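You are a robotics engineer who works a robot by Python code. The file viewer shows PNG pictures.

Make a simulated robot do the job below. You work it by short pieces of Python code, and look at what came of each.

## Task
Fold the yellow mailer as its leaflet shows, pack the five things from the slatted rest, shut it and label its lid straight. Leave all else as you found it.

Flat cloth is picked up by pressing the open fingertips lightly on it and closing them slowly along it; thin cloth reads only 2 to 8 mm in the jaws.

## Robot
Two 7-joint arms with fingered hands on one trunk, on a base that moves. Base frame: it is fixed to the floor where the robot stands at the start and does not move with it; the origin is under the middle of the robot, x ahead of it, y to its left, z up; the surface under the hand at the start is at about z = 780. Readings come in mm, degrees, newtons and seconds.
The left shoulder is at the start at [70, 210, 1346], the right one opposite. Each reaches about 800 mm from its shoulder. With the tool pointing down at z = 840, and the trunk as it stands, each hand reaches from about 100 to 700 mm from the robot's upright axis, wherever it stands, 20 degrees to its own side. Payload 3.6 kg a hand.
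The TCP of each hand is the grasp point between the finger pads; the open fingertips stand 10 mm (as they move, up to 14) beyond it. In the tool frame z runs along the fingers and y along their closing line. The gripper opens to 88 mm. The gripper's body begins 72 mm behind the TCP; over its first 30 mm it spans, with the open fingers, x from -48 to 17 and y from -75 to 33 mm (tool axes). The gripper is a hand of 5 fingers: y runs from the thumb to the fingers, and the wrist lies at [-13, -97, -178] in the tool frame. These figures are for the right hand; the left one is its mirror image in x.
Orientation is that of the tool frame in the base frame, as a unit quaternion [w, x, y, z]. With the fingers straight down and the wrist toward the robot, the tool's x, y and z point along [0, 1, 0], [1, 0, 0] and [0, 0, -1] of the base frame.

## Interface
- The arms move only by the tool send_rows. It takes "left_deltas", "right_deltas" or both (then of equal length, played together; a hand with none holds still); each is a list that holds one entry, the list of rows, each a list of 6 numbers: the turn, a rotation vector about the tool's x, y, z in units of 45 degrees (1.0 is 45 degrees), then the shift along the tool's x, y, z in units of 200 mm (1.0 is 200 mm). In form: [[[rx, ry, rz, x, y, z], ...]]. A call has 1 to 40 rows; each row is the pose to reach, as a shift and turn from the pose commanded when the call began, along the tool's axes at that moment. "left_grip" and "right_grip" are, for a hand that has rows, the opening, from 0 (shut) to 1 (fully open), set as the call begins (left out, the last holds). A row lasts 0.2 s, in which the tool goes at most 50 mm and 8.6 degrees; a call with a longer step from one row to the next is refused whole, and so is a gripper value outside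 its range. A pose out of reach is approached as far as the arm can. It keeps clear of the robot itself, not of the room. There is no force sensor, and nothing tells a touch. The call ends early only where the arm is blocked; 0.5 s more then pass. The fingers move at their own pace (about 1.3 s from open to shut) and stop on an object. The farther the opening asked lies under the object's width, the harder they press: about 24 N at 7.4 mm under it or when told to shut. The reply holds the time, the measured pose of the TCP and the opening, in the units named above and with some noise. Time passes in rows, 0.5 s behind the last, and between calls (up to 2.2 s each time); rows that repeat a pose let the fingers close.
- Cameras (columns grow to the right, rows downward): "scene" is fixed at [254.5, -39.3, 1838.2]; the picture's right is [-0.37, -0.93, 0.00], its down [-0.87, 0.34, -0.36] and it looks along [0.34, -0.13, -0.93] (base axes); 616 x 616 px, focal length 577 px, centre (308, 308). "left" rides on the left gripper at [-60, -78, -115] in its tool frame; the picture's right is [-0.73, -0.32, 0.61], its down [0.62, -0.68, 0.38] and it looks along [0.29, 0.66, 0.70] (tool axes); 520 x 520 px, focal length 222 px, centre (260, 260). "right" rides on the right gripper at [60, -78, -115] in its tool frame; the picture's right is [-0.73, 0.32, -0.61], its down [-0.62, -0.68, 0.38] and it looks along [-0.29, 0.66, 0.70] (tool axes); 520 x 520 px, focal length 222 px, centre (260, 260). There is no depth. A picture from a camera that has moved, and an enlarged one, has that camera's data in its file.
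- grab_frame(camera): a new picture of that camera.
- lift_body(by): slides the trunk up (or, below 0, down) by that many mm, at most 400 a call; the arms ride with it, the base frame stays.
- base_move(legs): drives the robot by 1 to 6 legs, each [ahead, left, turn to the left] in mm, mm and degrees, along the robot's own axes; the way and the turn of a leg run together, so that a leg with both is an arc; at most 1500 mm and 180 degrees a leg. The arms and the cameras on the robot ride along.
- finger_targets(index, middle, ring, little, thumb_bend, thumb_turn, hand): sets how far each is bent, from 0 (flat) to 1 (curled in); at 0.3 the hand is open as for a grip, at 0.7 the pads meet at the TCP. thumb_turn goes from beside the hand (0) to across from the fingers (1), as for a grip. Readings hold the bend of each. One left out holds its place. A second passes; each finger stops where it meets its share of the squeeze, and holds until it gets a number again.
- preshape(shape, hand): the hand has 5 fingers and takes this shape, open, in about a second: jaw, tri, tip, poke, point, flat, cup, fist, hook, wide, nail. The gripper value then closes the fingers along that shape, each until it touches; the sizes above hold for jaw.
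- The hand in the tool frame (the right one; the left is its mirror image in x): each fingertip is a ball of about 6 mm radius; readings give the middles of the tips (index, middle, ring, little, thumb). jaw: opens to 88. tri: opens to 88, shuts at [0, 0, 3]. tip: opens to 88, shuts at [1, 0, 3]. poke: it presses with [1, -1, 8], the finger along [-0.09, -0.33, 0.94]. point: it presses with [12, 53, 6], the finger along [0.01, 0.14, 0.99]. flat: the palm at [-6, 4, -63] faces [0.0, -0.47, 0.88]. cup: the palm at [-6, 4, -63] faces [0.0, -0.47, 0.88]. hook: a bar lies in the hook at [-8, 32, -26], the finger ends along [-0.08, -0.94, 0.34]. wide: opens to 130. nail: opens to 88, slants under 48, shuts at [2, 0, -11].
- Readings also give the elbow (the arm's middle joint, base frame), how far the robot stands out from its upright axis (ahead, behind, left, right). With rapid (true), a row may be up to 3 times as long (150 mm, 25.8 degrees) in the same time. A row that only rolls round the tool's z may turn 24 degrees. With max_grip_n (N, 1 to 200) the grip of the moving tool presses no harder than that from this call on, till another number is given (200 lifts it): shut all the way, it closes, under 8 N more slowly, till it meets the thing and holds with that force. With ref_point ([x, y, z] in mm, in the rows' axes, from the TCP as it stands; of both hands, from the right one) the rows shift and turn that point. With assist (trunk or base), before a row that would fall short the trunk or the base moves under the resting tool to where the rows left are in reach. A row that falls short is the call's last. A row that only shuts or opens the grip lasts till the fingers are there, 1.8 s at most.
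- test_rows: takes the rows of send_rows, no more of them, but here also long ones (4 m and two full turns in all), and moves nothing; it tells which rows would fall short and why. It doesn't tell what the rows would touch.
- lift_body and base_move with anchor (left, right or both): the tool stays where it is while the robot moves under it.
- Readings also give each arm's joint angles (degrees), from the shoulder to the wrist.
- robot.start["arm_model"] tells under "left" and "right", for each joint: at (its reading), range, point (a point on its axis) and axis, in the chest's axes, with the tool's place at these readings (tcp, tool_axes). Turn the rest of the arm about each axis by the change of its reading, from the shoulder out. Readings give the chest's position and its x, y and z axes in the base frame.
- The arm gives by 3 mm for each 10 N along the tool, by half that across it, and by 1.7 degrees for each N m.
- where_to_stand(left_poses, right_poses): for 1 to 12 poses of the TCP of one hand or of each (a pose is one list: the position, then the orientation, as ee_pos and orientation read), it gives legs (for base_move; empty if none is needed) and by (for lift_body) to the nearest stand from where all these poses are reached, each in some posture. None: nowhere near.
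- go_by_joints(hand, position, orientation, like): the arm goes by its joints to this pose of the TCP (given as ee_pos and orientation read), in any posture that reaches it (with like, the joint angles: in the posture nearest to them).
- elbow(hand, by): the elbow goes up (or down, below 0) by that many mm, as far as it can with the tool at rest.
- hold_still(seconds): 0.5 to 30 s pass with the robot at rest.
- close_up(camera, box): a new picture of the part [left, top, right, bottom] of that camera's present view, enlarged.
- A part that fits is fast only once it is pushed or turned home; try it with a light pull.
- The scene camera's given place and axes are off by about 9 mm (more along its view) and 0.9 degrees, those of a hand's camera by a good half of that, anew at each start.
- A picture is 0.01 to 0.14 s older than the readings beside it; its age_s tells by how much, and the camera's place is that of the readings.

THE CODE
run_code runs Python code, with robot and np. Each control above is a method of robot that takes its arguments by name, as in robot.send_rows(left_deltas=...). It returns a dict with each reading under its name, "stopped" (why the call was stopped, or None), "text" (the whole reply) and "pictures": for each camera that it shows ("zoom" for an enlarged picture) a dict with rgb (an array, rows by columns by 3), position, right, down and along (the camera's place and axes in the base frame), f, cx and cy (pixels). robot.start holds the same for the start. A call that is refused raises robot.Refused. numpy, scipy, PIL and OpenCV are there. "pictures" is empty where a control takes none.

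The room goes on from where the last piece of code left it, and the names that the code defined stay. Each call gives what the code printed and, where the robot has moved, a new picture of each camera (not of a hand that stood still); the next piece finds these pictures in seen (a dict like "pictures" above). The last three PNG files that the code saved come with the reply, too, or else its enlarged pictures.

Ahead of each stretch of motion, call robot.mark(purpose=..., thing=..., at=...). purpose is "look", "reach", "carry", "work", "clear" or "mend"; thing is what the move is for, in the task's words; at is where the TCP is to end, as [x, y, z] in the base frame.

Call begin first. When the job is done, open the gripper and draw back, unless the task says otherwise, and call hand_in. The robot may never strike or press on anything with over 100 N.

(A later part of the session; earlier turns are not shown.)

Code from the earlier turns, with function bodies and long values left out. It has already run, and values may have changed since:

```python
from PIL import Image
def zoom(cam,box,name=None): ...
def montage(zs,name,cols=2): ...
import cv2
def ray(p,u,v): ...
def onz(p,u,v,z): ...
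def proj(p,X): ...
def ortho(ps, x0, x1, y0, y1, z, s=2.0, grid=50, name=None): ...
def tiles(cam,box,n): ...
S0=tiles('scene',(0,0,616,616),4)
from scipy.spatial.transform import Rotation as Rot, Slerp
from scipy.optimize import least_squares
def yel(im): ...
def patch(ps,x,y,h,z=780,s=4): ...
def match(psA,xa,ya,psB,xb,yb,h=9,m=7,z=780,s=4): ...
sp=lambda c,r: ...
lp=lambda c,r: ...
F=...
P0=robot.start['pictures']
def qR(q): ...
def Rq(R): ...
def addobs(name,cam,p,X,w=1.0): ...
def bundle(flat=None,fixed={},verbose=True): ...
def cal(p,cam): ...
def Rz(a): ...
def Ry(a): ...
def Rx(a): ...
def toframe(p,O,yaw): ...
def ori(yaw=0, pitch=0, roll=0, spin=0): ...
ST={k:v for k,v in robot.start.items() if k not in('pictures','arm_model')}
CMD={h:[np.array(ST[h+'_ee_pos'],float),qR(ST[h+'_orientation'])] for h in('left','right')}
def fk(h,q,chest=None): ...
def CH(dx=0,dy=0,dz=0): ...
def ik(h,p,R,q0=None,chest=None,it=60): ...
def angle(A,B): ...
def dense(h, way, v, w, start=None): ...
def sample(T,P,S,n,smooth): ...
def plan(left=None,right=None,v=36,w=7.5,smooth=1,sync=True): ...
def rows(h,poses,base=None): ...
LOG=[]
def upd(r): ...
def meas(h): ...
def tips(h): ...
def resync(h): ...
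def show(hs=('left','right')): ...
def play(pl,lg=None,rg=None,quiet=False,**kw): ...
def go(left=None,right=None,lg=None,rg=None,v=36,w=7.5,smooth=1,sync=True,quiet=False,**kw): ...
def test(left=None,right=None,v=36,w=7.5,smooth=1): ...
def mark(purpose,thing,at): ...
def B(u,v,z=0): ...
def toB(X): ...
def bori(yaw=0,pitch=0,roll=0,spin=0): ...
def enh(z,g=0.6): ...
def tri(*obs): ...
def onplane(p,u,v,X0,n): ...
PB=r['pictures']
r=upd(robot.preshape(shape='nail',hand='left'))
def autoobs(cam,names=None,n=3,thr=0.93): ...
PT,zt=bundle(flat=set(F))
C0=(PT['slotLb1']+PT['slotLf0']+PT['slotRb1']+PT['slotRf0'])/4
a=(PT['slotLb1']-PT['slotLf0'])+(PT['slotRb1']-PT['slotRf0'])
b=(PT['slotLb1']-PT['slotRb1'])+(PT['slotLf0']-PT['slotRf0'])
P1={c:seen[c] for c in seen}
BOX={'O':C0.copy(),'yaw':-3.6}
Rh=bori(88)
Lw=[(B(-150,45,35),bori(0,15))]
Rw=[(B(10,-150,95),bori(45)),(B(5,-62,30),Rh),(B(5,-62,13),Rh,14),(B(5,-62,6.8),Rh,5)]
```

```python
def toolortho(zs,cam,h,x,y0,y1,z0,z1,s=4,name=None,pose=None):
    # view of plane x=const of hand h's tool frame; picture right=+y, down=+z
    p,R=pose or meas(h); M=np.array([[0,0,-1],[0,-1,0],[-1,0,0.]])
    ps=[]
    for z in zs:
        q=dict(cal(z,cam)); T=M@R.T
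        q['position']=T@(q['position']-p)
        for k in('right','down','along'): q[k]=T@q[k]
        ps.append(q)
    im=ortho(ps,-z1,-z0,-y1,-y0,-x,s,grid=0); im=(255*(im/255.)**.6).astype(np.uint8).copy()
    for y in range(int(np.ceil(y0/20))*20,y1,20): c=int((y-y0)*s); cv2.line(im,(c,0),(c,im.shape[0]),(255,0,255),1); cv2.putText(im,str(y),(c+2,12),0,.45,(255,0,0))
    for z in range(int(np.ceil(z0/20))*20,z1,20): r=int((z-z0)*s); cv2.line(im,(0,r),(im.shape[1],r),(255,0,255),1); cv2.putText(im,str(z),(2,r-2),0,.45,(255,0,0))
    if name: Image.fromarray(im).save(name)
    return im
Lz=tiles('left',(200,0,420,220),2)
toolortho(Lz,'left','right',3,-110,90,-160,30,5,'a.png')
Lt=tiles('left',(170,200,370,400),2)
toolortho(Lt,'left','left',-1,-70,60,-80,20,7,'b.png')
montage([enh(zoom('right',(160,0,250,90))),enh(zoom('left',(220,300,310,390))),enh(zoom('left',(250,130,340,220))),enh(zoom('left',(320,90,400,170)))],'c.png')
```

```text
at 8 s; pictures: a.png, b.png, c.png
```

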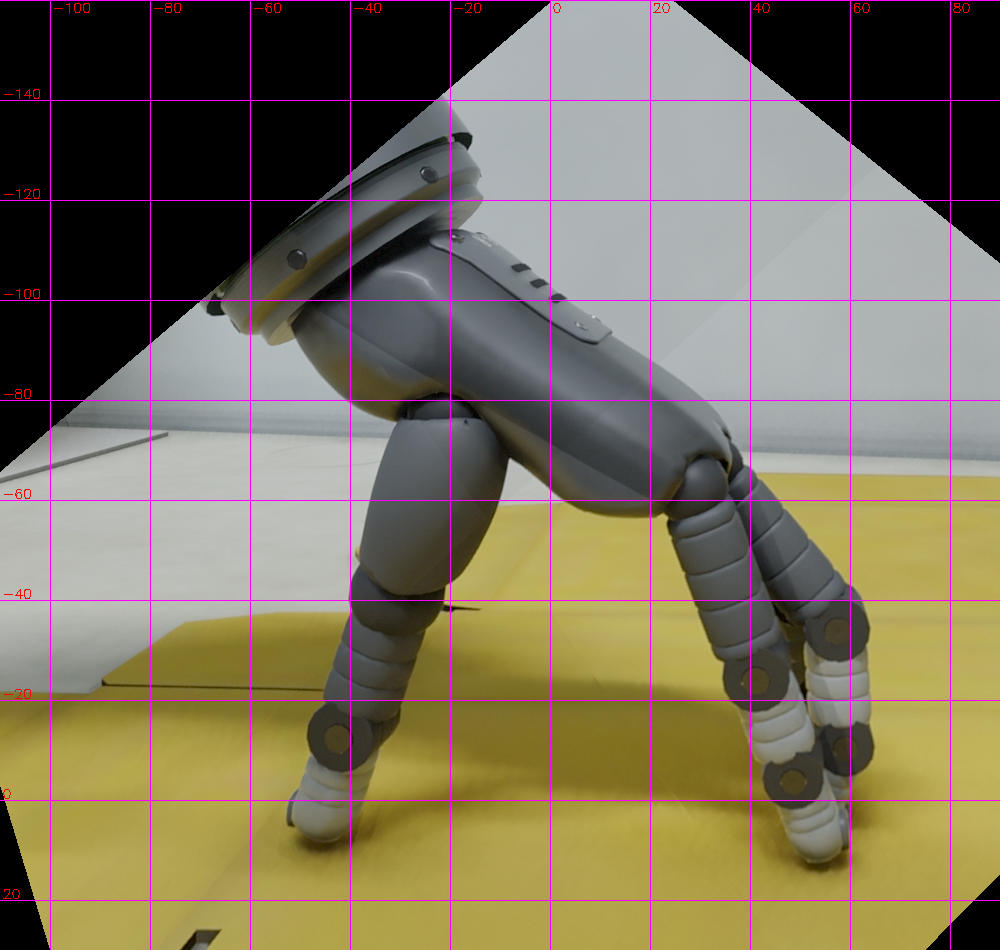

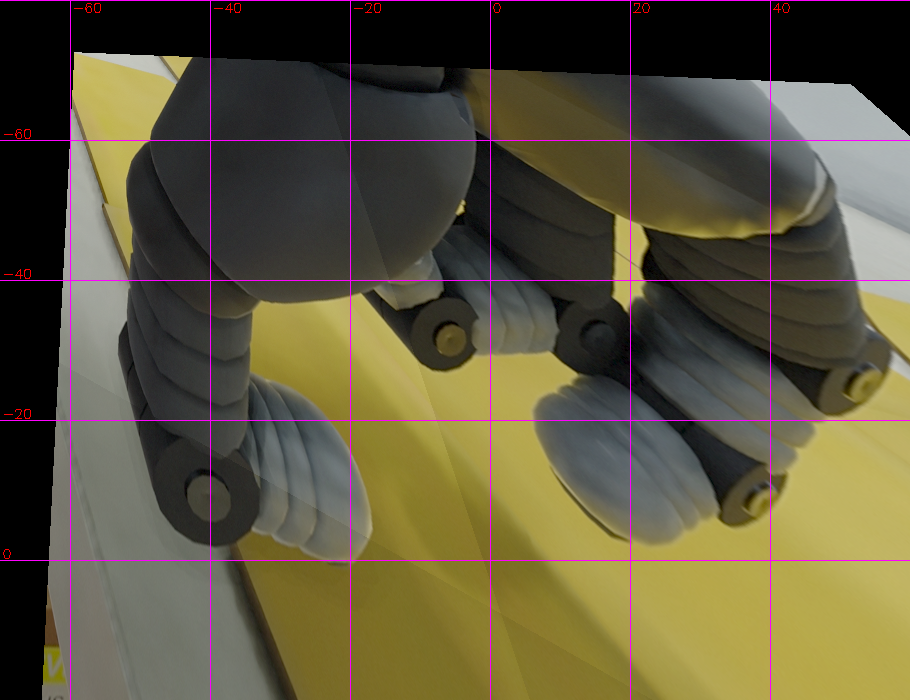

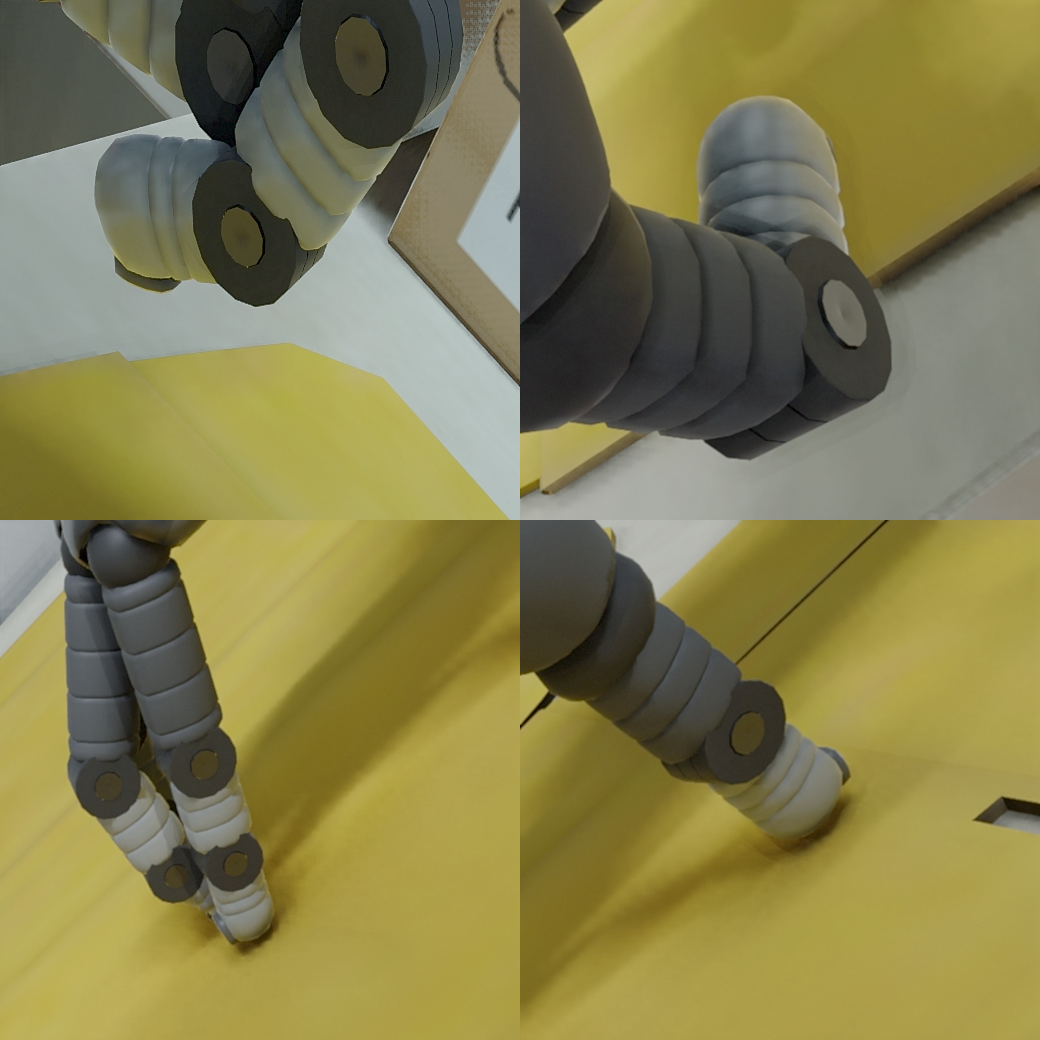

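```python
r=robot.grab_frame(camera='left'); print(r.keys()); print(r['text'])
for cam in('left','right'):
    A=np.array([robot.grab_frame(camera=cam)['pictures'][cam]['position'] for i in range(6)]); print(A)
    p,R=meas(cam); print(p+R@np.array([-60 if cam=='left' else 60,-78,-115]), CMD[cam][0]+CMD[cam][1]@np.array([-60 if cam=='left' else 60,-78,-115]))
r=robot.test_rows(left_deltas=[[[0,0,0,0,0,0]]],right_deltas=[[[0,0,0,0,0,0]]]); print(r.keys()); print(r['text'])
print(np.array(ST['left_fingertips'])@CMD['left'][1].T+CMD['left'][0]); print(np.array(ST['right_fingertips'])@CMD['right'][1].T+CMD['right'][0])
```

```text
dict_keys(['stopped', 'text', 'taken', 'pictures'])
taken
[[266.4  35.9 909. ]
 [266.4  35.9 909. ]
 [266.4  35.9 909. ]
 [266.4  35.9 909. ]
 [266.4  35.9 909. ]
 [266.4  35.9 909. ]]
[266.8  34.9 909.9] [265.6  37.6 908.1]
[[452.4 -97.8 907.3]
 [452.4 -97.8 907.3]
 [452.4 -97.8 907.3]
 [452.4 -97.8 907.3]
 [452.4 -97.8 907.3]
 [452.4 -97.8 907.3]]
[453.4 -98.  906.8] [454.9 -97.4 904.1]
dict_keys(['stopped', 'text', 'every row is in reach', 'left fingertips at the last pose, as now bent (base frame)', 'right fingertips at the last pose, as now bent (base frame)', 'pictures'])
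every row is in reach
left fingertips at the last pose, as now bent (base frame): [[393.0, 88.0, 835.0], [362.0, 99.0, 855.0], [358.0, 112.0, 861.0], [357.0, 123.0, 867.0], [350.0, 91.0, 825.0]]
right fingertips at the last pose, as now bent (base frame): [[520.0, 24.0, 788.0], [534.0, 24.0, 787.0], [548.0, 22.0, 790.0], [560.0, 19.0, 806.0], [515.0, -75.0, 789.0]]
[[392.8  89.2 833.8]
 [362.2  99.8 854.6]
 [357.5 113.8 859.8]
 [356.7 123.6 866. ]
 [349.9  91.  823.5]]
[[522.1  23.  787.3]
 [535.6  22.5 786.6]
 [550.3  21.6 789.2]
 [562.7  18.9 805.5]
 [517.6 -75.3 788.3]]
at 8 s; pictures: scene
```

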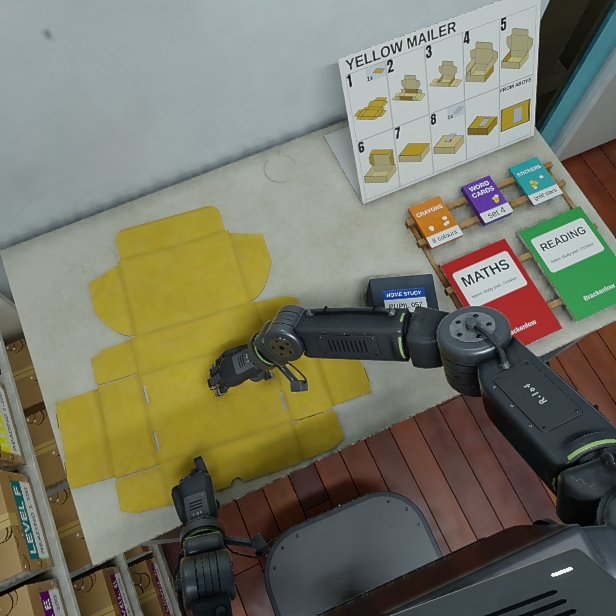

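```python
rng=np.random.default_rng(0)
def sync(h,n=14,verbose=True):
    tp=np.array(ST[h+'_fingertips']); data=[]
    for i in range(n):
        d=np.r_[0,0,0,rng.uniform(-1,1,3)*(1.5 if i>1 else .01)]
        try: r=robot.test_rows(**{h+'_deltas':[[[float(x) for x in d]]]})
        except robot.Refused as e: continue
        k=[k for k in r if k.startswith(h+' fingertips')]
        if k: data.append((d[3:]*200,np.array(r[k[0]])))
    p0,R0_=meas(h)
    def f(v):
        R=R0_@Rot.from_rotvec(v[3:]/100).as_matrix()
        return np.concatenate([((tp+d)@R.T+p0+v[:3]-X).ravel() for d,X in data])
    s=least_squares(f,np.zeros(6)); new=[p0+s.x[:3],R0_@Rot.from_rotvec(s.x[3:]/100).as_matrix()]
    if verbose: print('sync',h,len(data),'shift',new[0]-CMD[h][0],'%.2f deg'%angle(new[1],CMD[h][1]),'rms %.2f'%np.sqrt(np.mean(s.fun**2)))
    CMD[h]=new
sync('left');sync('right')
CAMT={'left':[],'right':[]}
def campose(p):
    Rc=np.stack([p['right'],p['down'],p['along']],1); U,_,Vt=np.linalg.svd(Rc); return np.array(p['position'],float),U@Vt
def learncam(h,pic,p,R):
    o,Rc=campose(pic); CAMT[h].append((R.T@(o-p),R.T@Rc))
for h in('left','right'):
    learncam(h,P0[h],np.array(robot.start[h+'_ee_pos']),qR(robot.start[h+'_orientation']))
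    learncam(h,P1[h],np.array(LOG[2][h+'_ee_pos']),qR(LOG[2][h+'_orientation']))
    learncam(h,robot.grab_frame(camera=h)['pictures'][h],*meas(h))
    print(h,np.array([c[0] for c in CAMT[h]]))
learncam('left',robot.grab_frame(camera='left')['pictures']['left'],*CMD['left']); print(CAMT['left'][-1][0])
def true(h):
    o,Rc=campose(robot.grab_frame(camera=h)['pictures'][h])
    t=np.mean([c[0] for c in CAMT[h]],0); Rt=Rot.from_matrix([c[1] for c in CAMT[h]]).mean().as_matrix()
    R=Rc@Rt.T; return o-R@t,R
for h in('left','right'):
    p,R=true(h); print(h,p,p-CMD[h][0],angle(R,CMD[h][1]))
```

```text
sync left 14 shift [ 0.  -0.8  1.2] 0.05 deg rms 0.47
sync right 14 shift [-2.4  0.6  0.4] 0.23 deg rms 0.40
left [[ -62.6  -79.6 -115.3]
 [ -60.6  -76.9 -116.2]
 [ -59.1  -78.7 -114.2]]
right [[  60.3  -79.6 -115. ]
 [  60.5  -80.  -116.4]
 [  61.   -77.9 -115.5]]
[ -60.9  -77.4 -114.4]
left [374.7  90.5 817.8] [ 0.4  0.4 -0.7] 0.3043059405142773
right [520.2 -24.7 791.7] [0.3 0.4 2.2] 0.4044268774373359
at 8 s; pictures: scene
```

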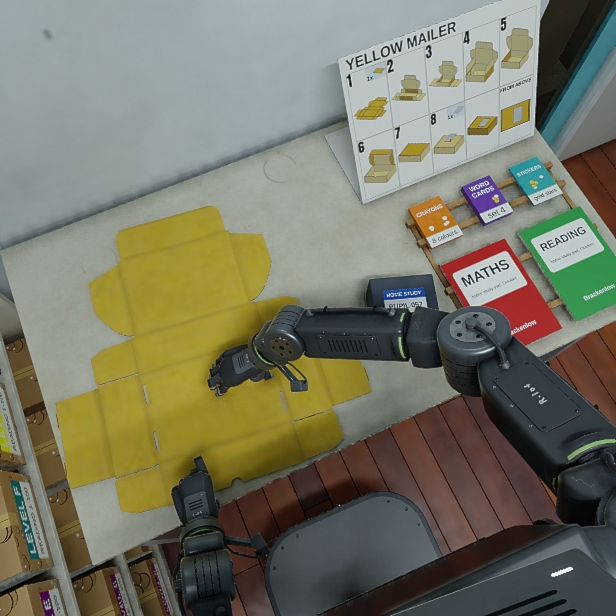

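```python
BOX['O'][2]=782.7
def at(h,pt,R,tip=4):
    # TCP such that fingertip 'tip' (or a tool-frame point) is at pt
    t=np.array(ST[h+'_fingertips'][tip]) if isinstance(tip,int) else np.array(tip,float)
    return np.array(pt)-R@t
mark('reach','yellow mailer front wall',B(-138,45,-8))
r=upd(robot.finger_targets(index=0.93,hand='left')); print(r['left_fingertips'],r['left_bend'])
Rs=bori(0,-2)
T=lambda u,z,v=45,R=Rs:at('left',B(u,v,z),R)
go(left=[(T(-174,14),Rs),(T(-174,3.5),Rs,5),(T(-160,3.5),Rs,4)])
print(toB(tips('left'))[4],ST['left_fingertips'][4])
montage([enh(zoom('right',(130,0,250,120))),enh(zoom('left',(200,270,340,410)))],'c.png')
```

```text
[[-3.5, -6.7, -31.9], [8.3, -3.5, -40.5], [21.8, -6.6, -45.8], [31.5, -6.3, -52.1], [-1.3, -23.7, -12.9]] [0.89, 0.93, 0.95, 0.96, 0.46, 1.0]
TEXT ["left joints allow a turn about the tool's z of: [270.0, -30.0]"]
left at [386.6  91.2 773.9] err [-1.  -0.2  1.4] 0.2 deg w 13.8 q [-24.  14.  -8. 115.   3. -54.  10.] elbow [ 10. 167. 992.]
t 11.7 chest [40.2, -111.5, 1275.8]
[-161.2   45.6    4.4] [-0.5, -23.9, -12.4]
at 12 s; pictures: scene, left, c.png
```

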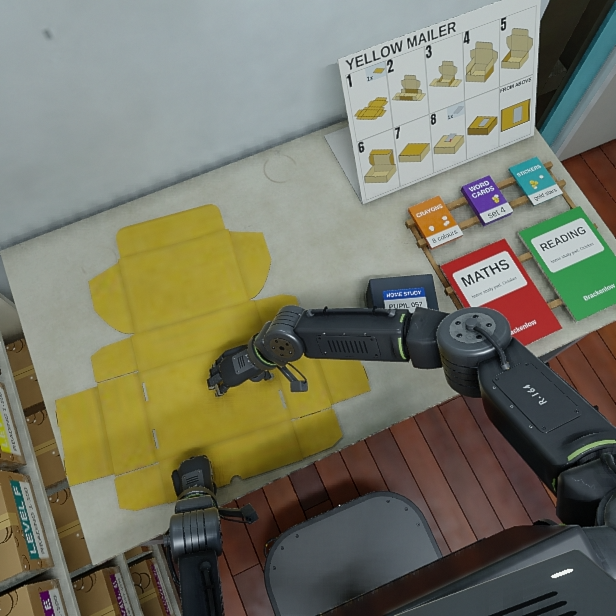

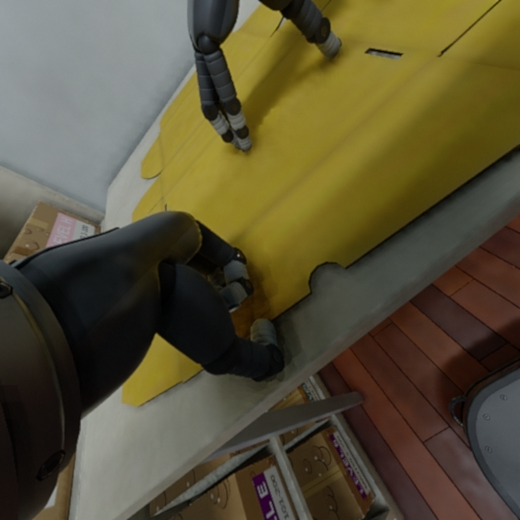

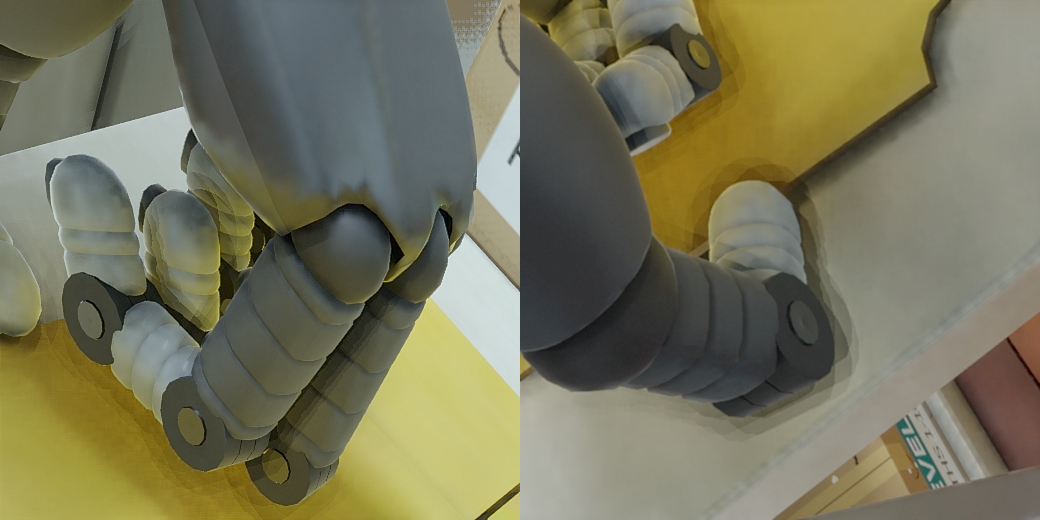

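```python
BOX0={'O':BOX['O'].copy(),'yaw':BOX['yaw']}
S0c=[cal(z,'scene') for z in S0]
def scenetiles(box=(0,180,400,580),n=3): return [cal(z,'scene') for z in tiles('scene',box,n)]
FB={}
for nm in F:
    o,d=ray(cal(P0['scene'],'scene'),*proj(P0['scene'],[*F[nm][0],780])); FB[nm]=toB(o+d*(BOX['O'][2]-o[2])/d[2])
def locate(names,Sc=None,m=12,set_=True,thr=.9):
    Sc=Sc or scenetiles(); A=[];Bq=[]
    ref=[toframe(p,BOX0['O'],BOX0['yaw']) for p in S0c]; cur=[toframe(p,BOX['O'],BOX['yaw']) for p in Sc]
    for nm in names:
        u,v=FB[nm][:2]; x,y,mx=match(ref,u,v,cur,u,v,m=m,z=0)
        if mx>thr: A.append([u,v]);Bq.append([x,y])
    A=np.array(A);Bq=np.array(Bq)
    s=least_squares(lambda w:(A@Rz(w[2])[:2,:2].T+w[:2]-Bq).ravel(),[0,0,0],loss='soft_l1')
    print('locate n',len(A),'du,dv,dyaw',np.round(s.x,2),'rms %.2f'%np.sqrt(np.mean(s.fun**2)))
    if set_: BOX['O']=B(s.x[0],s.x[1],0); BOX['yaw']+=s.x[2]; print(BOX)
    return Sc
Sc=locate(['slotLb1','slotLb0','slotLf1','slotLf0','slotRf0','flapL','flapR','lidL','lidR','inLb','earLb'])
print(toB(tips('left'))[4])
zs=tiles('left',(210,280,330,400),2)
ortho([toframe(cal(z,'left'),BOX['O'],BOX['yaw']) for z in zs],-195,-125,10,80,0,10,grid=10,name='a.png')
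montage([enh(zoom('right',(80,0,170,90))),enh(zoom('left',(240,300,300,360))),enh(zoom('left',(290,240,370,320))),enh(zoom('left',(110,340,210,440)))],'c.png')
```

```text
locate n 11 du,dv,dyaw [ 4.   0.4 -0.2] rms 0.08
{'O': array([525.2,  36.7, 782.7]), 'yaw': np.float64(-3.835873284404422)}
[-165.4   44.6    4.4]
at 12 s; pictures: a.png, c.png
```

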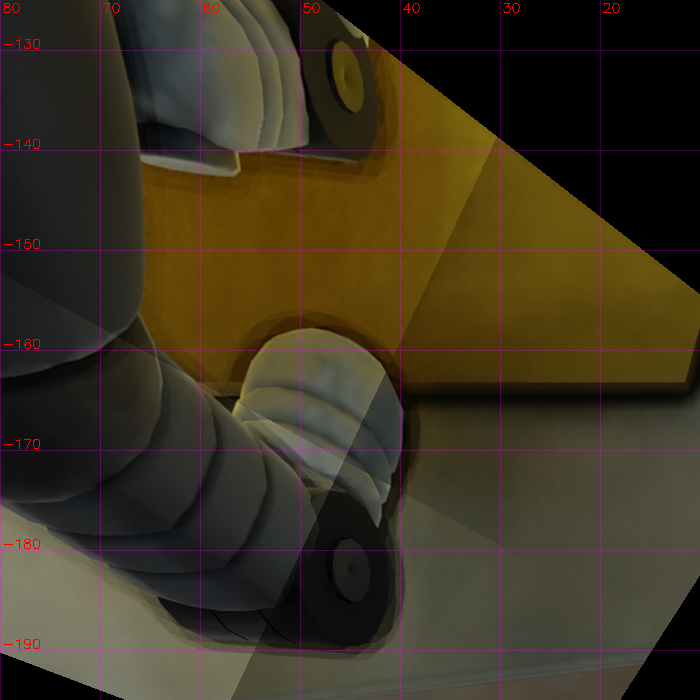

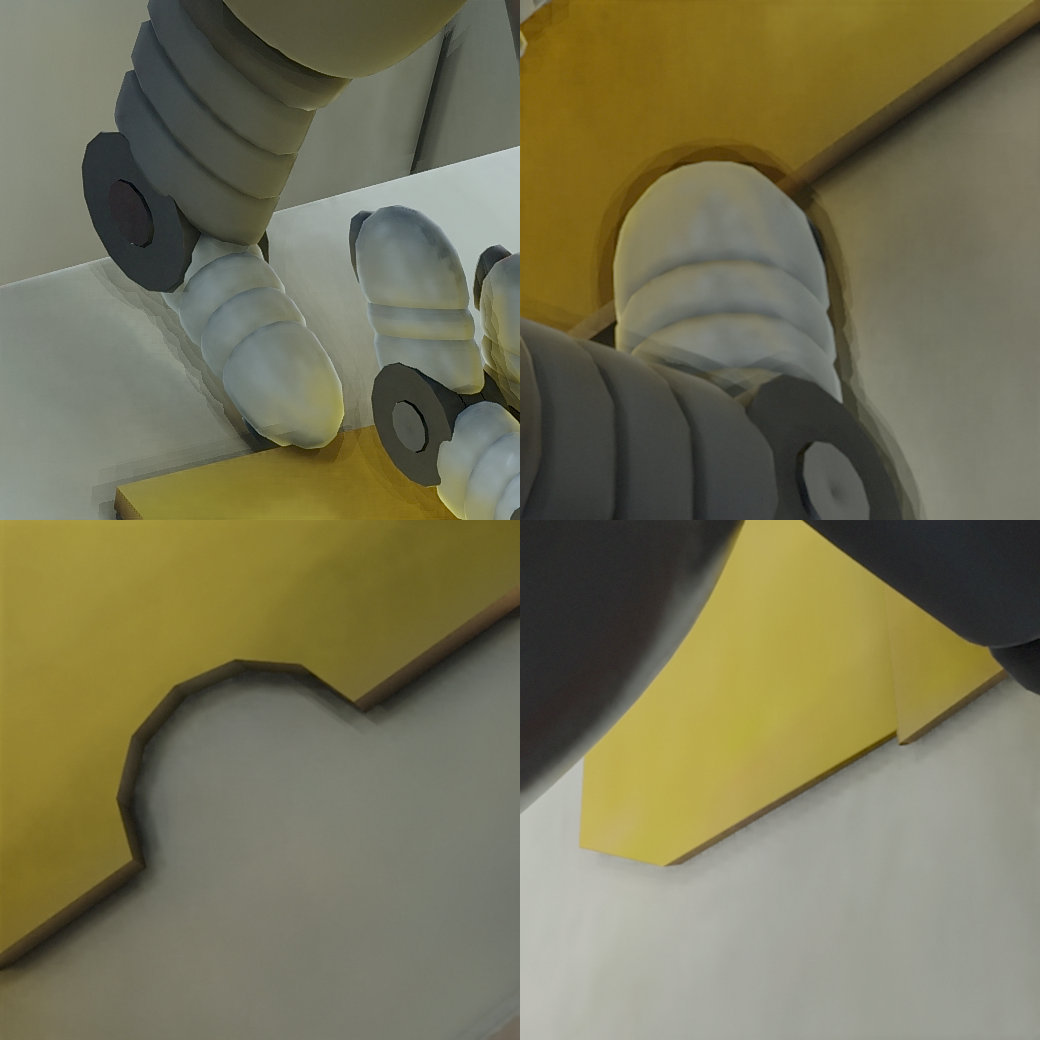

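```python
mark('work','yellow mailer front wall',B(-138,45,0))
pR,RR=CMD['right']; pL,RL=CMD['left']; eu=Rz(BOX['yaw'])[:,0]; ez=np.array([0,0,1.])
pl={'right':[(pR-ez*z,RR) for z in(1.5,2.5,2.5,2.5,2.5,2.5,2.5)],
    'left':[(pL+eu*a+ez*z,RL) for a,z in((0,0),(0.5,.5),(1.2,1.8),(1.6,3.5),(1.9,5.5),(2.2,8),(2.6,11))]}
play(pl)
print(toB(tips('left'))[4],ST['left_fingertips'][4])
montage([enh(zoom('right',(70,0,190,120))),enh(zoom('left',(220,250,360,390)))],'c.png')
```

```text
TEXT ["left joints allow a turn about the tool's z of: [260.0, -30.0]", "right joints allow a turn about the tool's z of: [0.0, -30.0]"]
right at [521.5 -24.5 791.5] err [1.6 0.5 4.5] 1.1 deg w 88.1 q [ 55.   7. -94.  58.  92. -34. -46.] elbow [ 362. -333. 1098.]
left at [388.7  92.3 780.7] err [-1.5  1.1 -2.8] 0.4 deg w 16.2 q [-24.  13.  -7. 116.   3. -56.  11.] elbow [ 16. 165. 990.]
t 13.7 chest [40.5, -109.5, 1276.5]
[-164.3   45.3    8.4] [-0.9, -24.8, -9.5]
at 14 s; pictures: scene, left, c.png
```

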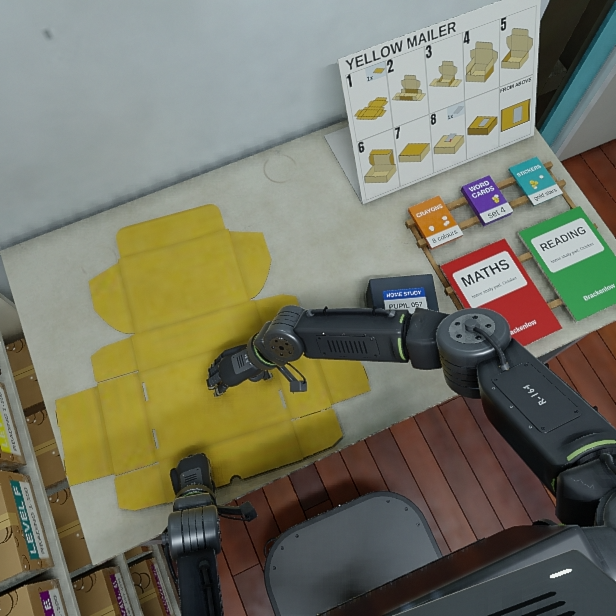

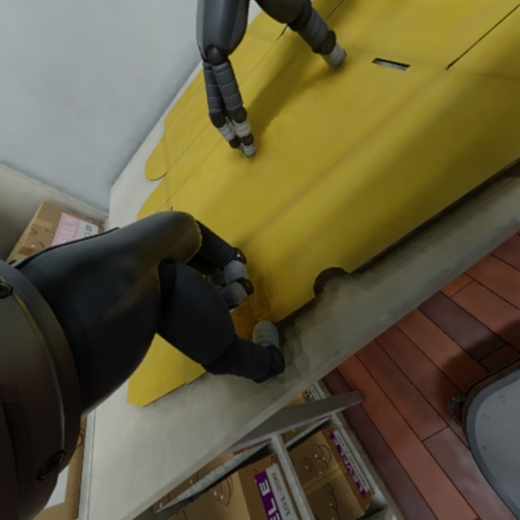

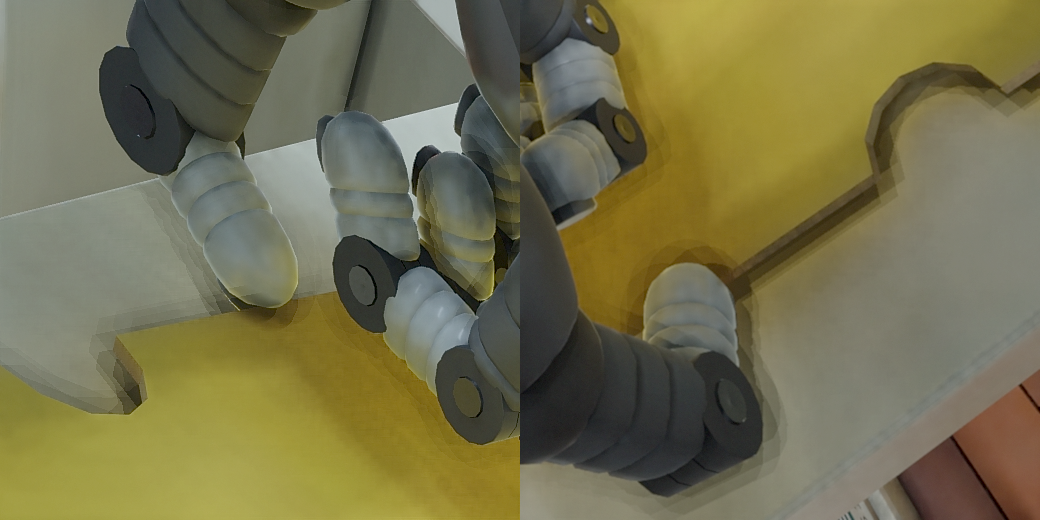

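```python
for h in('left','right'):
    p,R=true(h); print(h,p,p-CMD[h][0],angle(R,CMD[h][1]))
zl=zoom('left',(290,240,370,320)); zr=zoom('right',(70,50,130,110))
montage([enh(zl),enh(zr),enh(zoom('right',(120,30,220,130))),enh(zoom('left',(400,120,520,240)))],'c.png')
Sc=locate(['slotLb1','slotLb0','slotLf1','slotLf0','slotRf0','flapL','flapR','lidL','lidR','inLb','earLb'])
```

```text
left [387.7  91.9 781.3] [-2.5  0.7 -2.1] 0.20105092244098785
right [521.5 -22.1 791.4] [1.6 2.9 4.5] 0.9587663286933981
locate n 11 du,dv,dyaw [ 0.2 -0.1 -0. ] rms 0.07
{'O': array([525.4,  36.6, 782.7]), 'yaw': np.float64(-3.863129555011965)}
at 14 s; pictures: c.png
```

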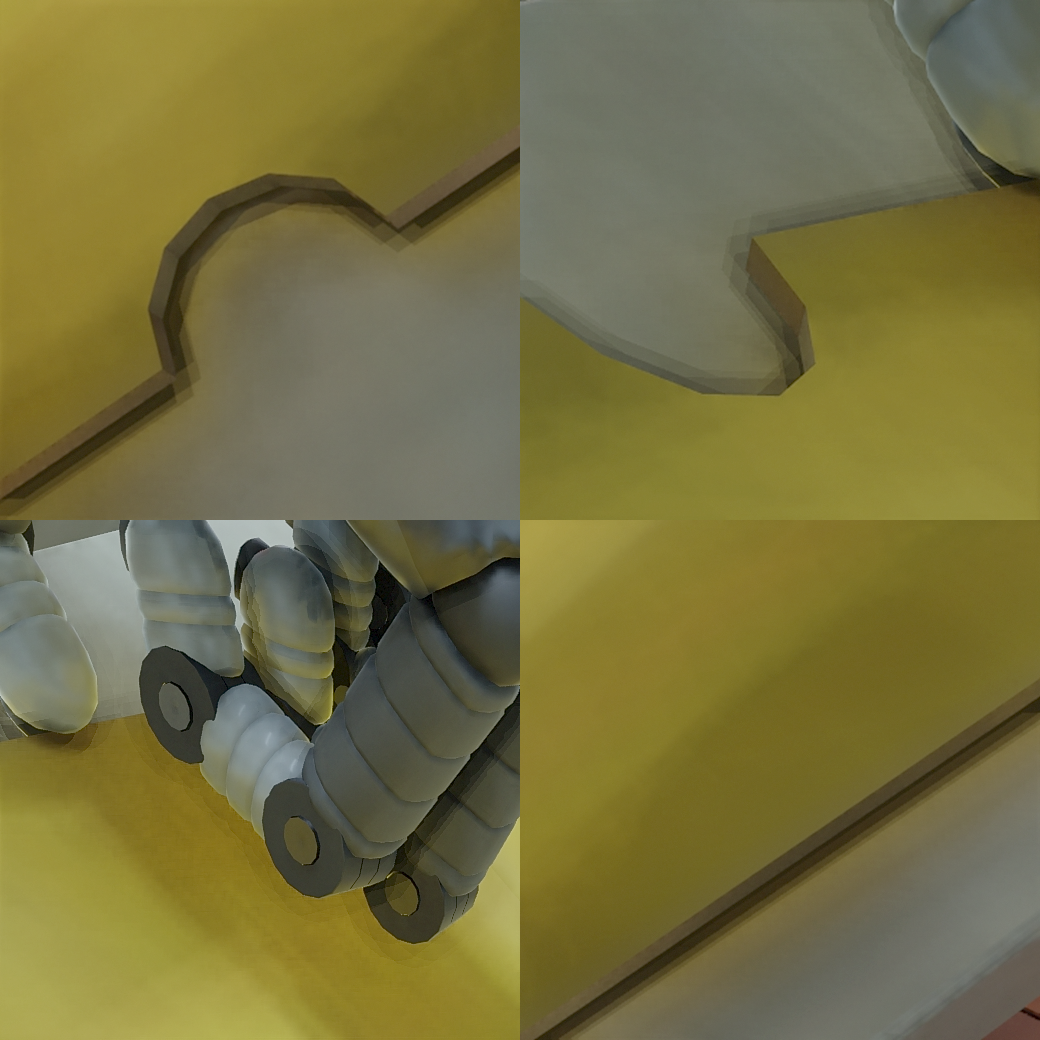

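```python
print(toB(tri((cal(zl,'left'),163,370),(cal(zr,'right'),232,237))[0]))
nail=np.array([-1.3,-23.7+4,-12.9+5])
c=toB(CMD['left'][0]+CMD['left'][1]@nail); rad=np.hypot(c[0]+85,c[2]+1); th0=np.degrees(np.arctan2(c[2]+1,-(c[0]+85))); print(c,rad,th0)
way=[]
for th in np.linspace(th0,46,9)[1:]:
    R=bori(0,-2-(th-th0)*.45); way.append((at('left',B(-85-rad*np.cos(np.radians(th)),c[1],-1+rad*np.sin(np.radians(th))),R,nail),R))
mark('work','yellow mailer front wall',way[-1][0])
go(left=way,v=7)
print(toB(tips('left'))[4],ST['left_fingertips'][4])
```

```text
[-165.    10.8    6.5]
[-158.    43.9    9.4] 73.68757282213681 8.084903675126045
TEXT ["left joints allow a turn about the tool's z of: [150.0, 0.0]"]
left at [409.5  91.4 820.4] err [ 1.   1.5 -0.4] 0.2 deg w 13.7 q [ -0.  36. -29. 116.  22. -80.  34.] elbow [ 133.  271. 1017.]
t 16.0 chest [42.1, -110.0, 1275.3]
[-137.5   45.4   56.7] [-1.5, -23.4, -12.0]
at 16 s; pictures: scene, left
```

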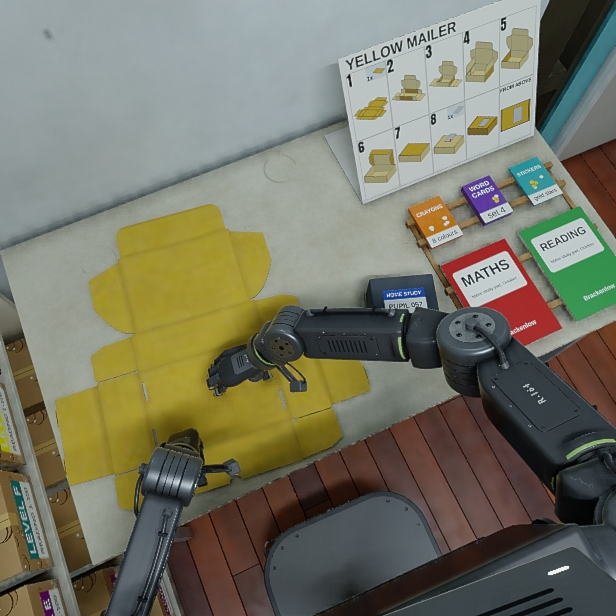

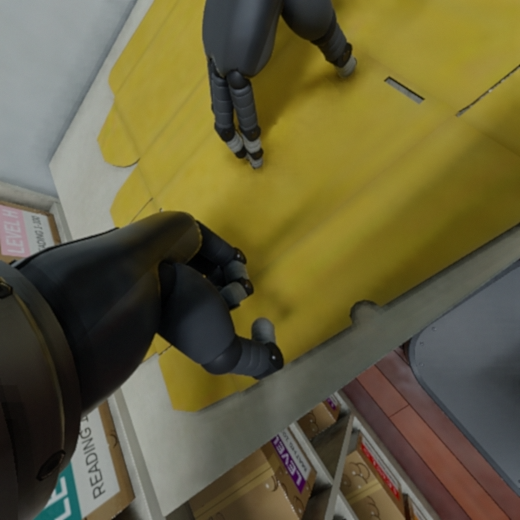

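```python
zl=zoom('left',(330,270,400,340)); zr=zoom('right',(70,50,130,110))
montage([enh(zl),enh(zr),enh(zoom('right',(0,30,260,290))),enh(zoom('left',(150,330,270,450)))],'c.png')
Sc=locate(['slotLb1','slotLb0','slotLf1','slotLf0','slotRf0','flapL','flapR','lidL','lidR','inLb','earLb'])
print(ST['stands out'])
```

```text
locate n 10 du,dv,dyaw [ 0.1 -0.  -0. ] rms 0.12
{'O': array([525.5,  36.6, 782.7]), 'yaw': np.float64(-3.8761845682591503)}
[539.0, 267.0, 458.0, 289.0]
at 16 s; pictures: c.png
```

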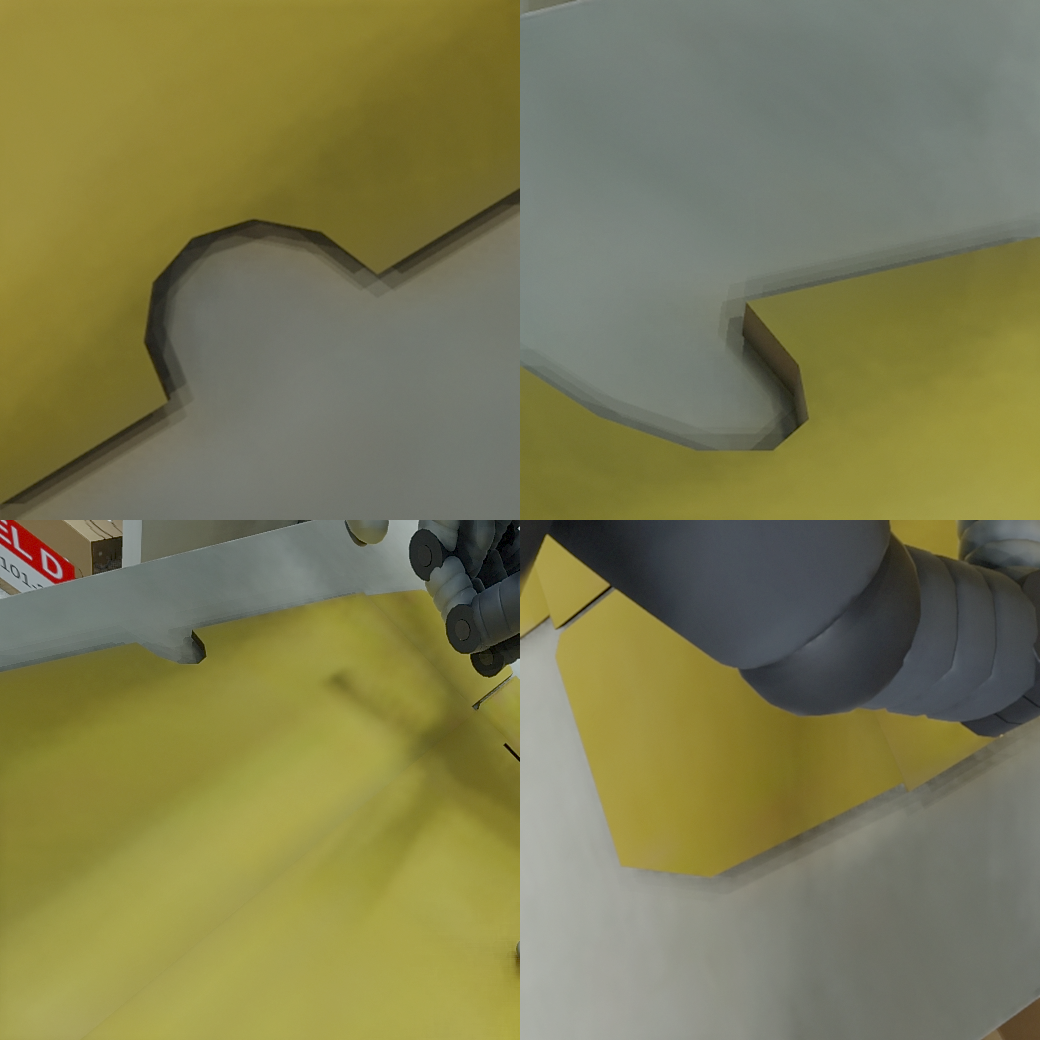

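```python
X,e=tri((cal(zl,'left'),168,402),(cal(zr,'right'),228,303)); print(toB(X),e)
for p,uv in((cal(zr,'right'),(228,303)),(cal(zr,'right'),(224,338))):
    print(toB(onplane(p,*uv,B(0,11,0),Rz(BOX['yaw'])[:,1])))
ortho([toframe(p,BOX['O'],BOX['yaw']) for p in Sc],-200,-60,-220,220,0,3,grid=20,name='a.png');
```

```text
[-163.    11.5    2.6] 1.446523339961914
[-164.4   11.     2.2]
[-164.3   11.    -0.7]
at 16 s; pictures: a.png
```

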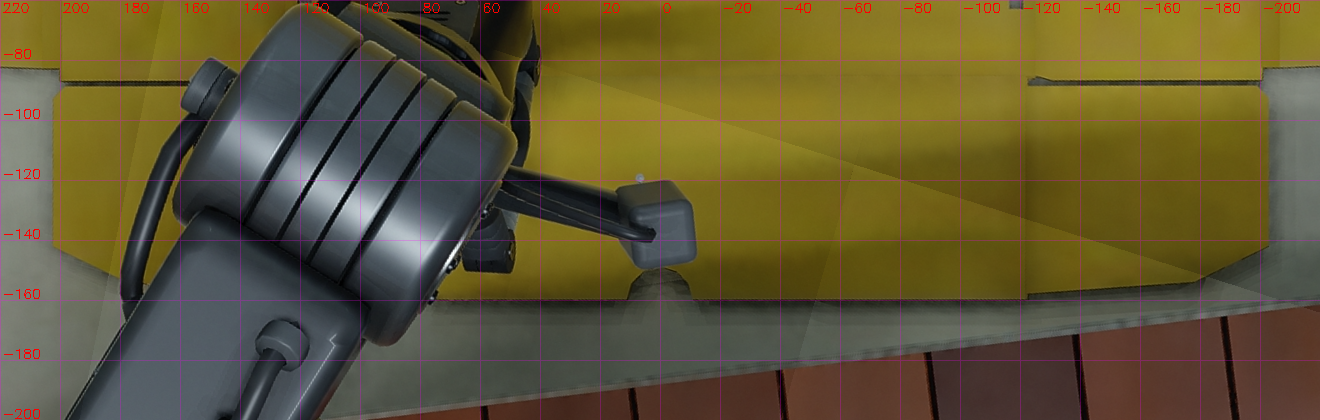

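```python
old={'O':BOX['O'].copy(),'yaw':BOX['yaw']}
pR,RR=CMD['right']; pRb=toB(pR); RRb=Rz(-BOX['yaw'])@RR
mark('mend','yellow mailer front wall',[330,82,775])
upd(robot.preshape(shape='jaw',hand='left'))
def boxpose(s,O1,yaw1,o=None):
    o=o or old
    return o['O']+(np.array(O1)-o['O'])*s, o['yaw']+(yaw1-o['yaw'])*s
O1=np.array([474,36.6,782.7]); y1=2.2
Rw=[]
for s,dz in((0,2.2),(.5,2.2),(1,2.2)):
    O,y=boxpose(s,O1,y1); Rw.append((O+Rz(y)@(pRb+[0,0,dz]),Rz(y)@RRb,7))
BOX={'O':O1.copy(),'yaw':y1}
th=[0,-28,2]
Ra=bori(0,25);Rb=bori(0,48)
Lw=[(at('left',B(-178,50,45),Ra,th),Ra),(at('left',B(-178,50,5),Rb,th),Rb),(at('left',B(-172,50,-14),Rb,th),Rb,12)]
test(left=Lw,right=Rw)
go(left=Lw,right=Rw,lg=0.48)
print(toB(tips('left')),ST['left_fingertips'],ST['stands out'])
Sc=locate(['slotLb1','slotLb0','slotLf1','slotLf0','slotRf0','flapL','flapR','lidL','lidR','inLb','earLb'])
```

```text
12 rows; every row is in reach
left fingertips at the last pose, as now bent (base frame): [[351.0, 77.0, 823.0], [351.0, 91.0, 824.0], [347.0, 105.0, 823.0], [334.0, 118.0, 831.0], [285.0, 80.0, 753.0]]
right fingertips at the last pose, as now bent (base frame): [[470.0, 23.0, 787.0], [484.0, 25.0, 786.0], [498.0, 25.0, 789.0], [510.0, 23.0, 805.0], [476.0, -75.0, 789.0]]
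TEXT ["left joints allow a turn about the tool's z of: [160.0, -80.0]", "right joints allow a turn about the tool's z of: [0.0, -50.0]"]
left at [317.1  81.8 790.4] err [-0.3  1.2 -0.4] 0.2 deg w 41.9 q [ -39.   24.  -28.   97. -124.  -49.  138.] elbow [ -50.  215. 1038.]
right at [478.8 -24.6 791.2] err [3.8 0.7 2. ] 0.9 deg w 87.7 q [ 55.  11. -97.  69.  87. -34. -42.] elbow [ 360. -351. 1099.]
t 20.4 chest [41.9, -110.5, 1275.6]
[[-134.3   46.8   25.9]
 [-134.9   60.2   25.7]
 [-137.    74.5   27.9]
 [-143.4   87.4   36.6]
 [-172.4   50.8  -14.6]] [[-4.4, 27.4, 3.3], [9.0, 26.8, 3.0], [23.3, 27.1, 0.0], [36.2, 29.3, -10.6], [-0.4, -28.2, 1.9]] [505.0, 267.0, 399.0, 311.0]
Traceback (most recent call last):
  File "code24", line 20, in <module>
    Sc=locate(['slotLb1','slotLb0','slotLf1','slotLf0','slotRf0','flapL','flapR','lidL','lidR','inLb','earLb'])
  File "code18", line 15, in locate
    s=least_squares(lambda w:(A@Rz(w[2])[:2,:2].T+w[:2]-Bq).ravel(),[0,0,0],loss='soft_l1')
  File "code18", line 15, in <lambda>
    s=least_squares(lambda w:(A@Rz(w[2])[:2,:2].T+w[:2]-Bq).ravel(),[0,0,0],loss='soft_l1')
                              ~^~~~~~~~~~~~~~~~~~
ValueError: matmul: Input operand 1 has a mismatch in its core dimension 0, with gufunc signature (n?,k),(k,m?)->(n?,m?) (size 2 is different from 0)
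at 20 s; pictures: scene, right, left, 250_zoom.png, 251_zoom.png, 252_zoom.png
```

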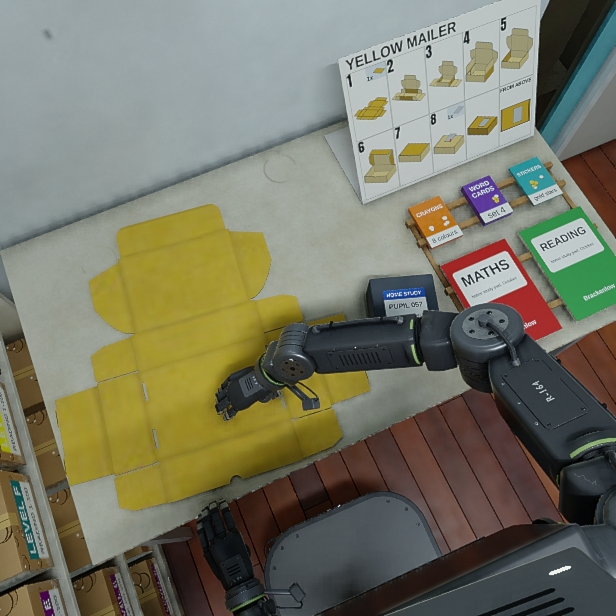

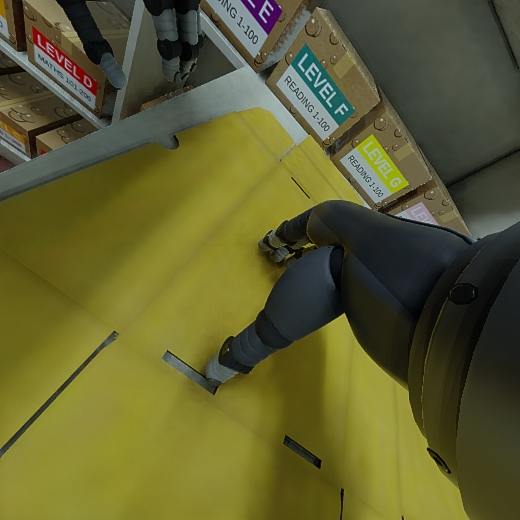

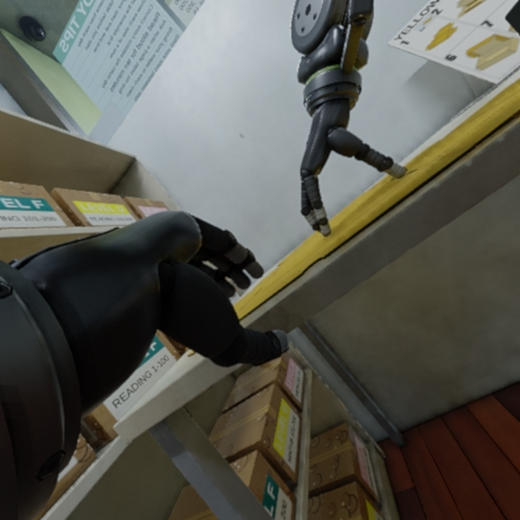

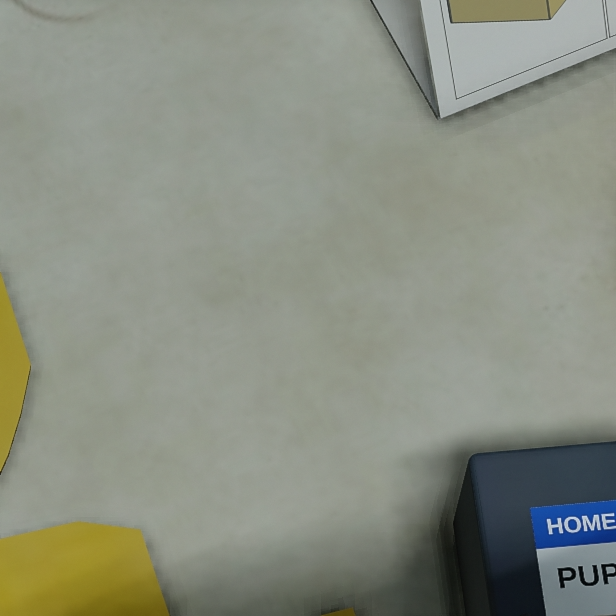

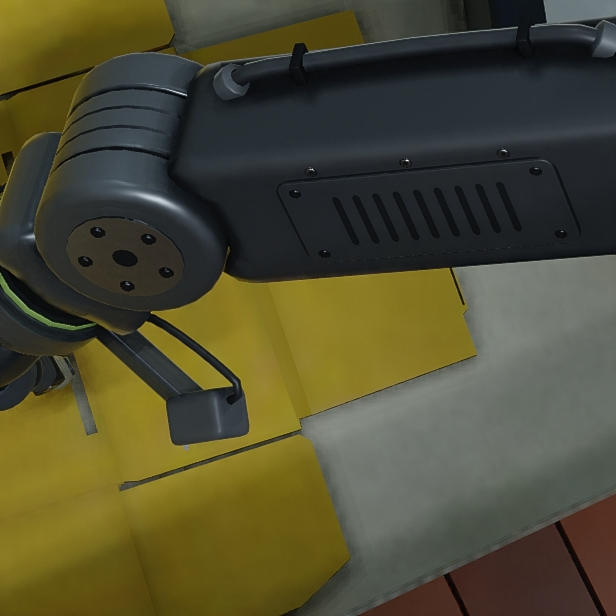

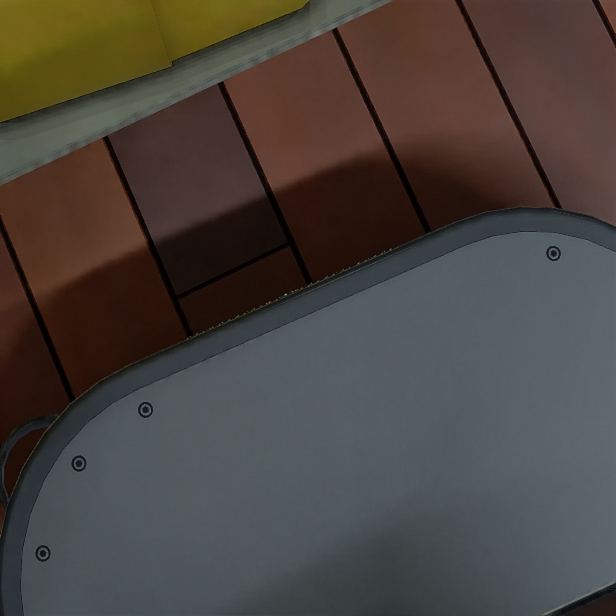

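```python
BOX={'O':old['O'].copy(),'yaw':old['yaw']}
SL=['slotLb1','slotLb0','slotLf1','slotLf0','slotRf0','slotRb1','flapL','flapR','lidL','lidR','inLb','earLb']
Sc=locate(SL)
th=np.array([-0.7,-49.9,0.7])
Rh=bori(88); Ra=bori(0,16)
pR=CMD['right'][0]
Rw=[(pR+[0,0,10],CMD['right'][1],8),(B(8,-62,18),Rh,16),(B(8,-62,4.6),Rh,5)]
Lw=[(at('left',B(-228,45,12),bori(0,40),th),bori(0,40)),(at('left',B(-180,45,22),Ra,th),Ra),(at('left',B(-174,45,4.3),Ra,th),Ra,8)]
test(left=Lw,right=Rw)
mark('reach','yellow mailer front wall',Lw[-1][0])
go(left=Lw,right=Rw,lg=1.0)
print(toB(tips('left')),ST['left_fingertips'],ST['stands out'])
Sc=locate(SL)
zs=tiles('left',(240,320,360,440),2)
ortho([toframe(cal(z,'left'),BOX['O'],BOX['yaw']) for z in zs],-200,-130,0,80,2,8,grid=10,name='a.png')
montage([enh(zoom('right',(70,0,190,120))),enh(zoom('left',(240,320,360,440)))],'c.png')
```

```text
locate n 11 du,dv,dyaw [-0. -0.  0.] rms 0.07
{'O': array([525.4,  36.5, 782.7]), 'yaw': np.float64(-3.8685662686956044)}
9 rows; every row is in reach
left fingertips at the last pose, as now bent (base frame): [[429.0, 84.0, 806.0], [430.0, 98.0, 806.0], [430.0, 112.0, 809.0], [430.0, 125.0, 819.0], [376.0, 93.0, 792.0]]
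right fingertips at the last pose, as now bent (base frame): [[529.0, 23.0, 786.0], [543.0, 23.0, 785.0], [557.0, 21.0, 788.0], [570.0, 18.0, 804.0], [524.0, -76.0, 787.0]]
TEXT ["left joints allow a turn about the tool's z of: [90.0, -70.0]", "right joints allow a turn about the tool's z of: [0.0, -20.0]"]
left at [403.2  91.1 800.8] err [ 0.6  0.4 -0.6] 0.4 deg w 87.5 q [-24.  37. -27. 117. -26. -39.  59.] elbow [  34.  276. 1034.]
right at [529.7 -24.7 790.9] err [0.5 1.2 3.6] 0.7 deg w 87.0 q [ 55.   6. -93.  55.  94. -35. -49.] elbow [ 362. -323. 1100.]
t 22.7 chest [41.7, -110.5, 1275.5]
[[ -77.6   41.8   30.3]
 [ -76.5   55.1   29. ]
 [ -76.6   68.8   30.6]
 [ -83.8   82.8   47.2]
 [-174.    46.     2.8]] [[-4.7, 49.5, 1.6], [8.6, 50.3, 3.2], [22.3, 50.7, 1.6], [36.4, 48.5, -16.3], [0.1, -50.7, 1.3]] [547.0, 267.0, 461.0, 283.0]
locate n 11 du,dv,dyaw [-0.  0. -0.] rms 0.05
{'O': array([525.4,  36.6, 782.7]), 'yaw': np.float64(-3.8744753300553088)}
at 23 s; pictures: scene, right, left, a.png, c.png
```

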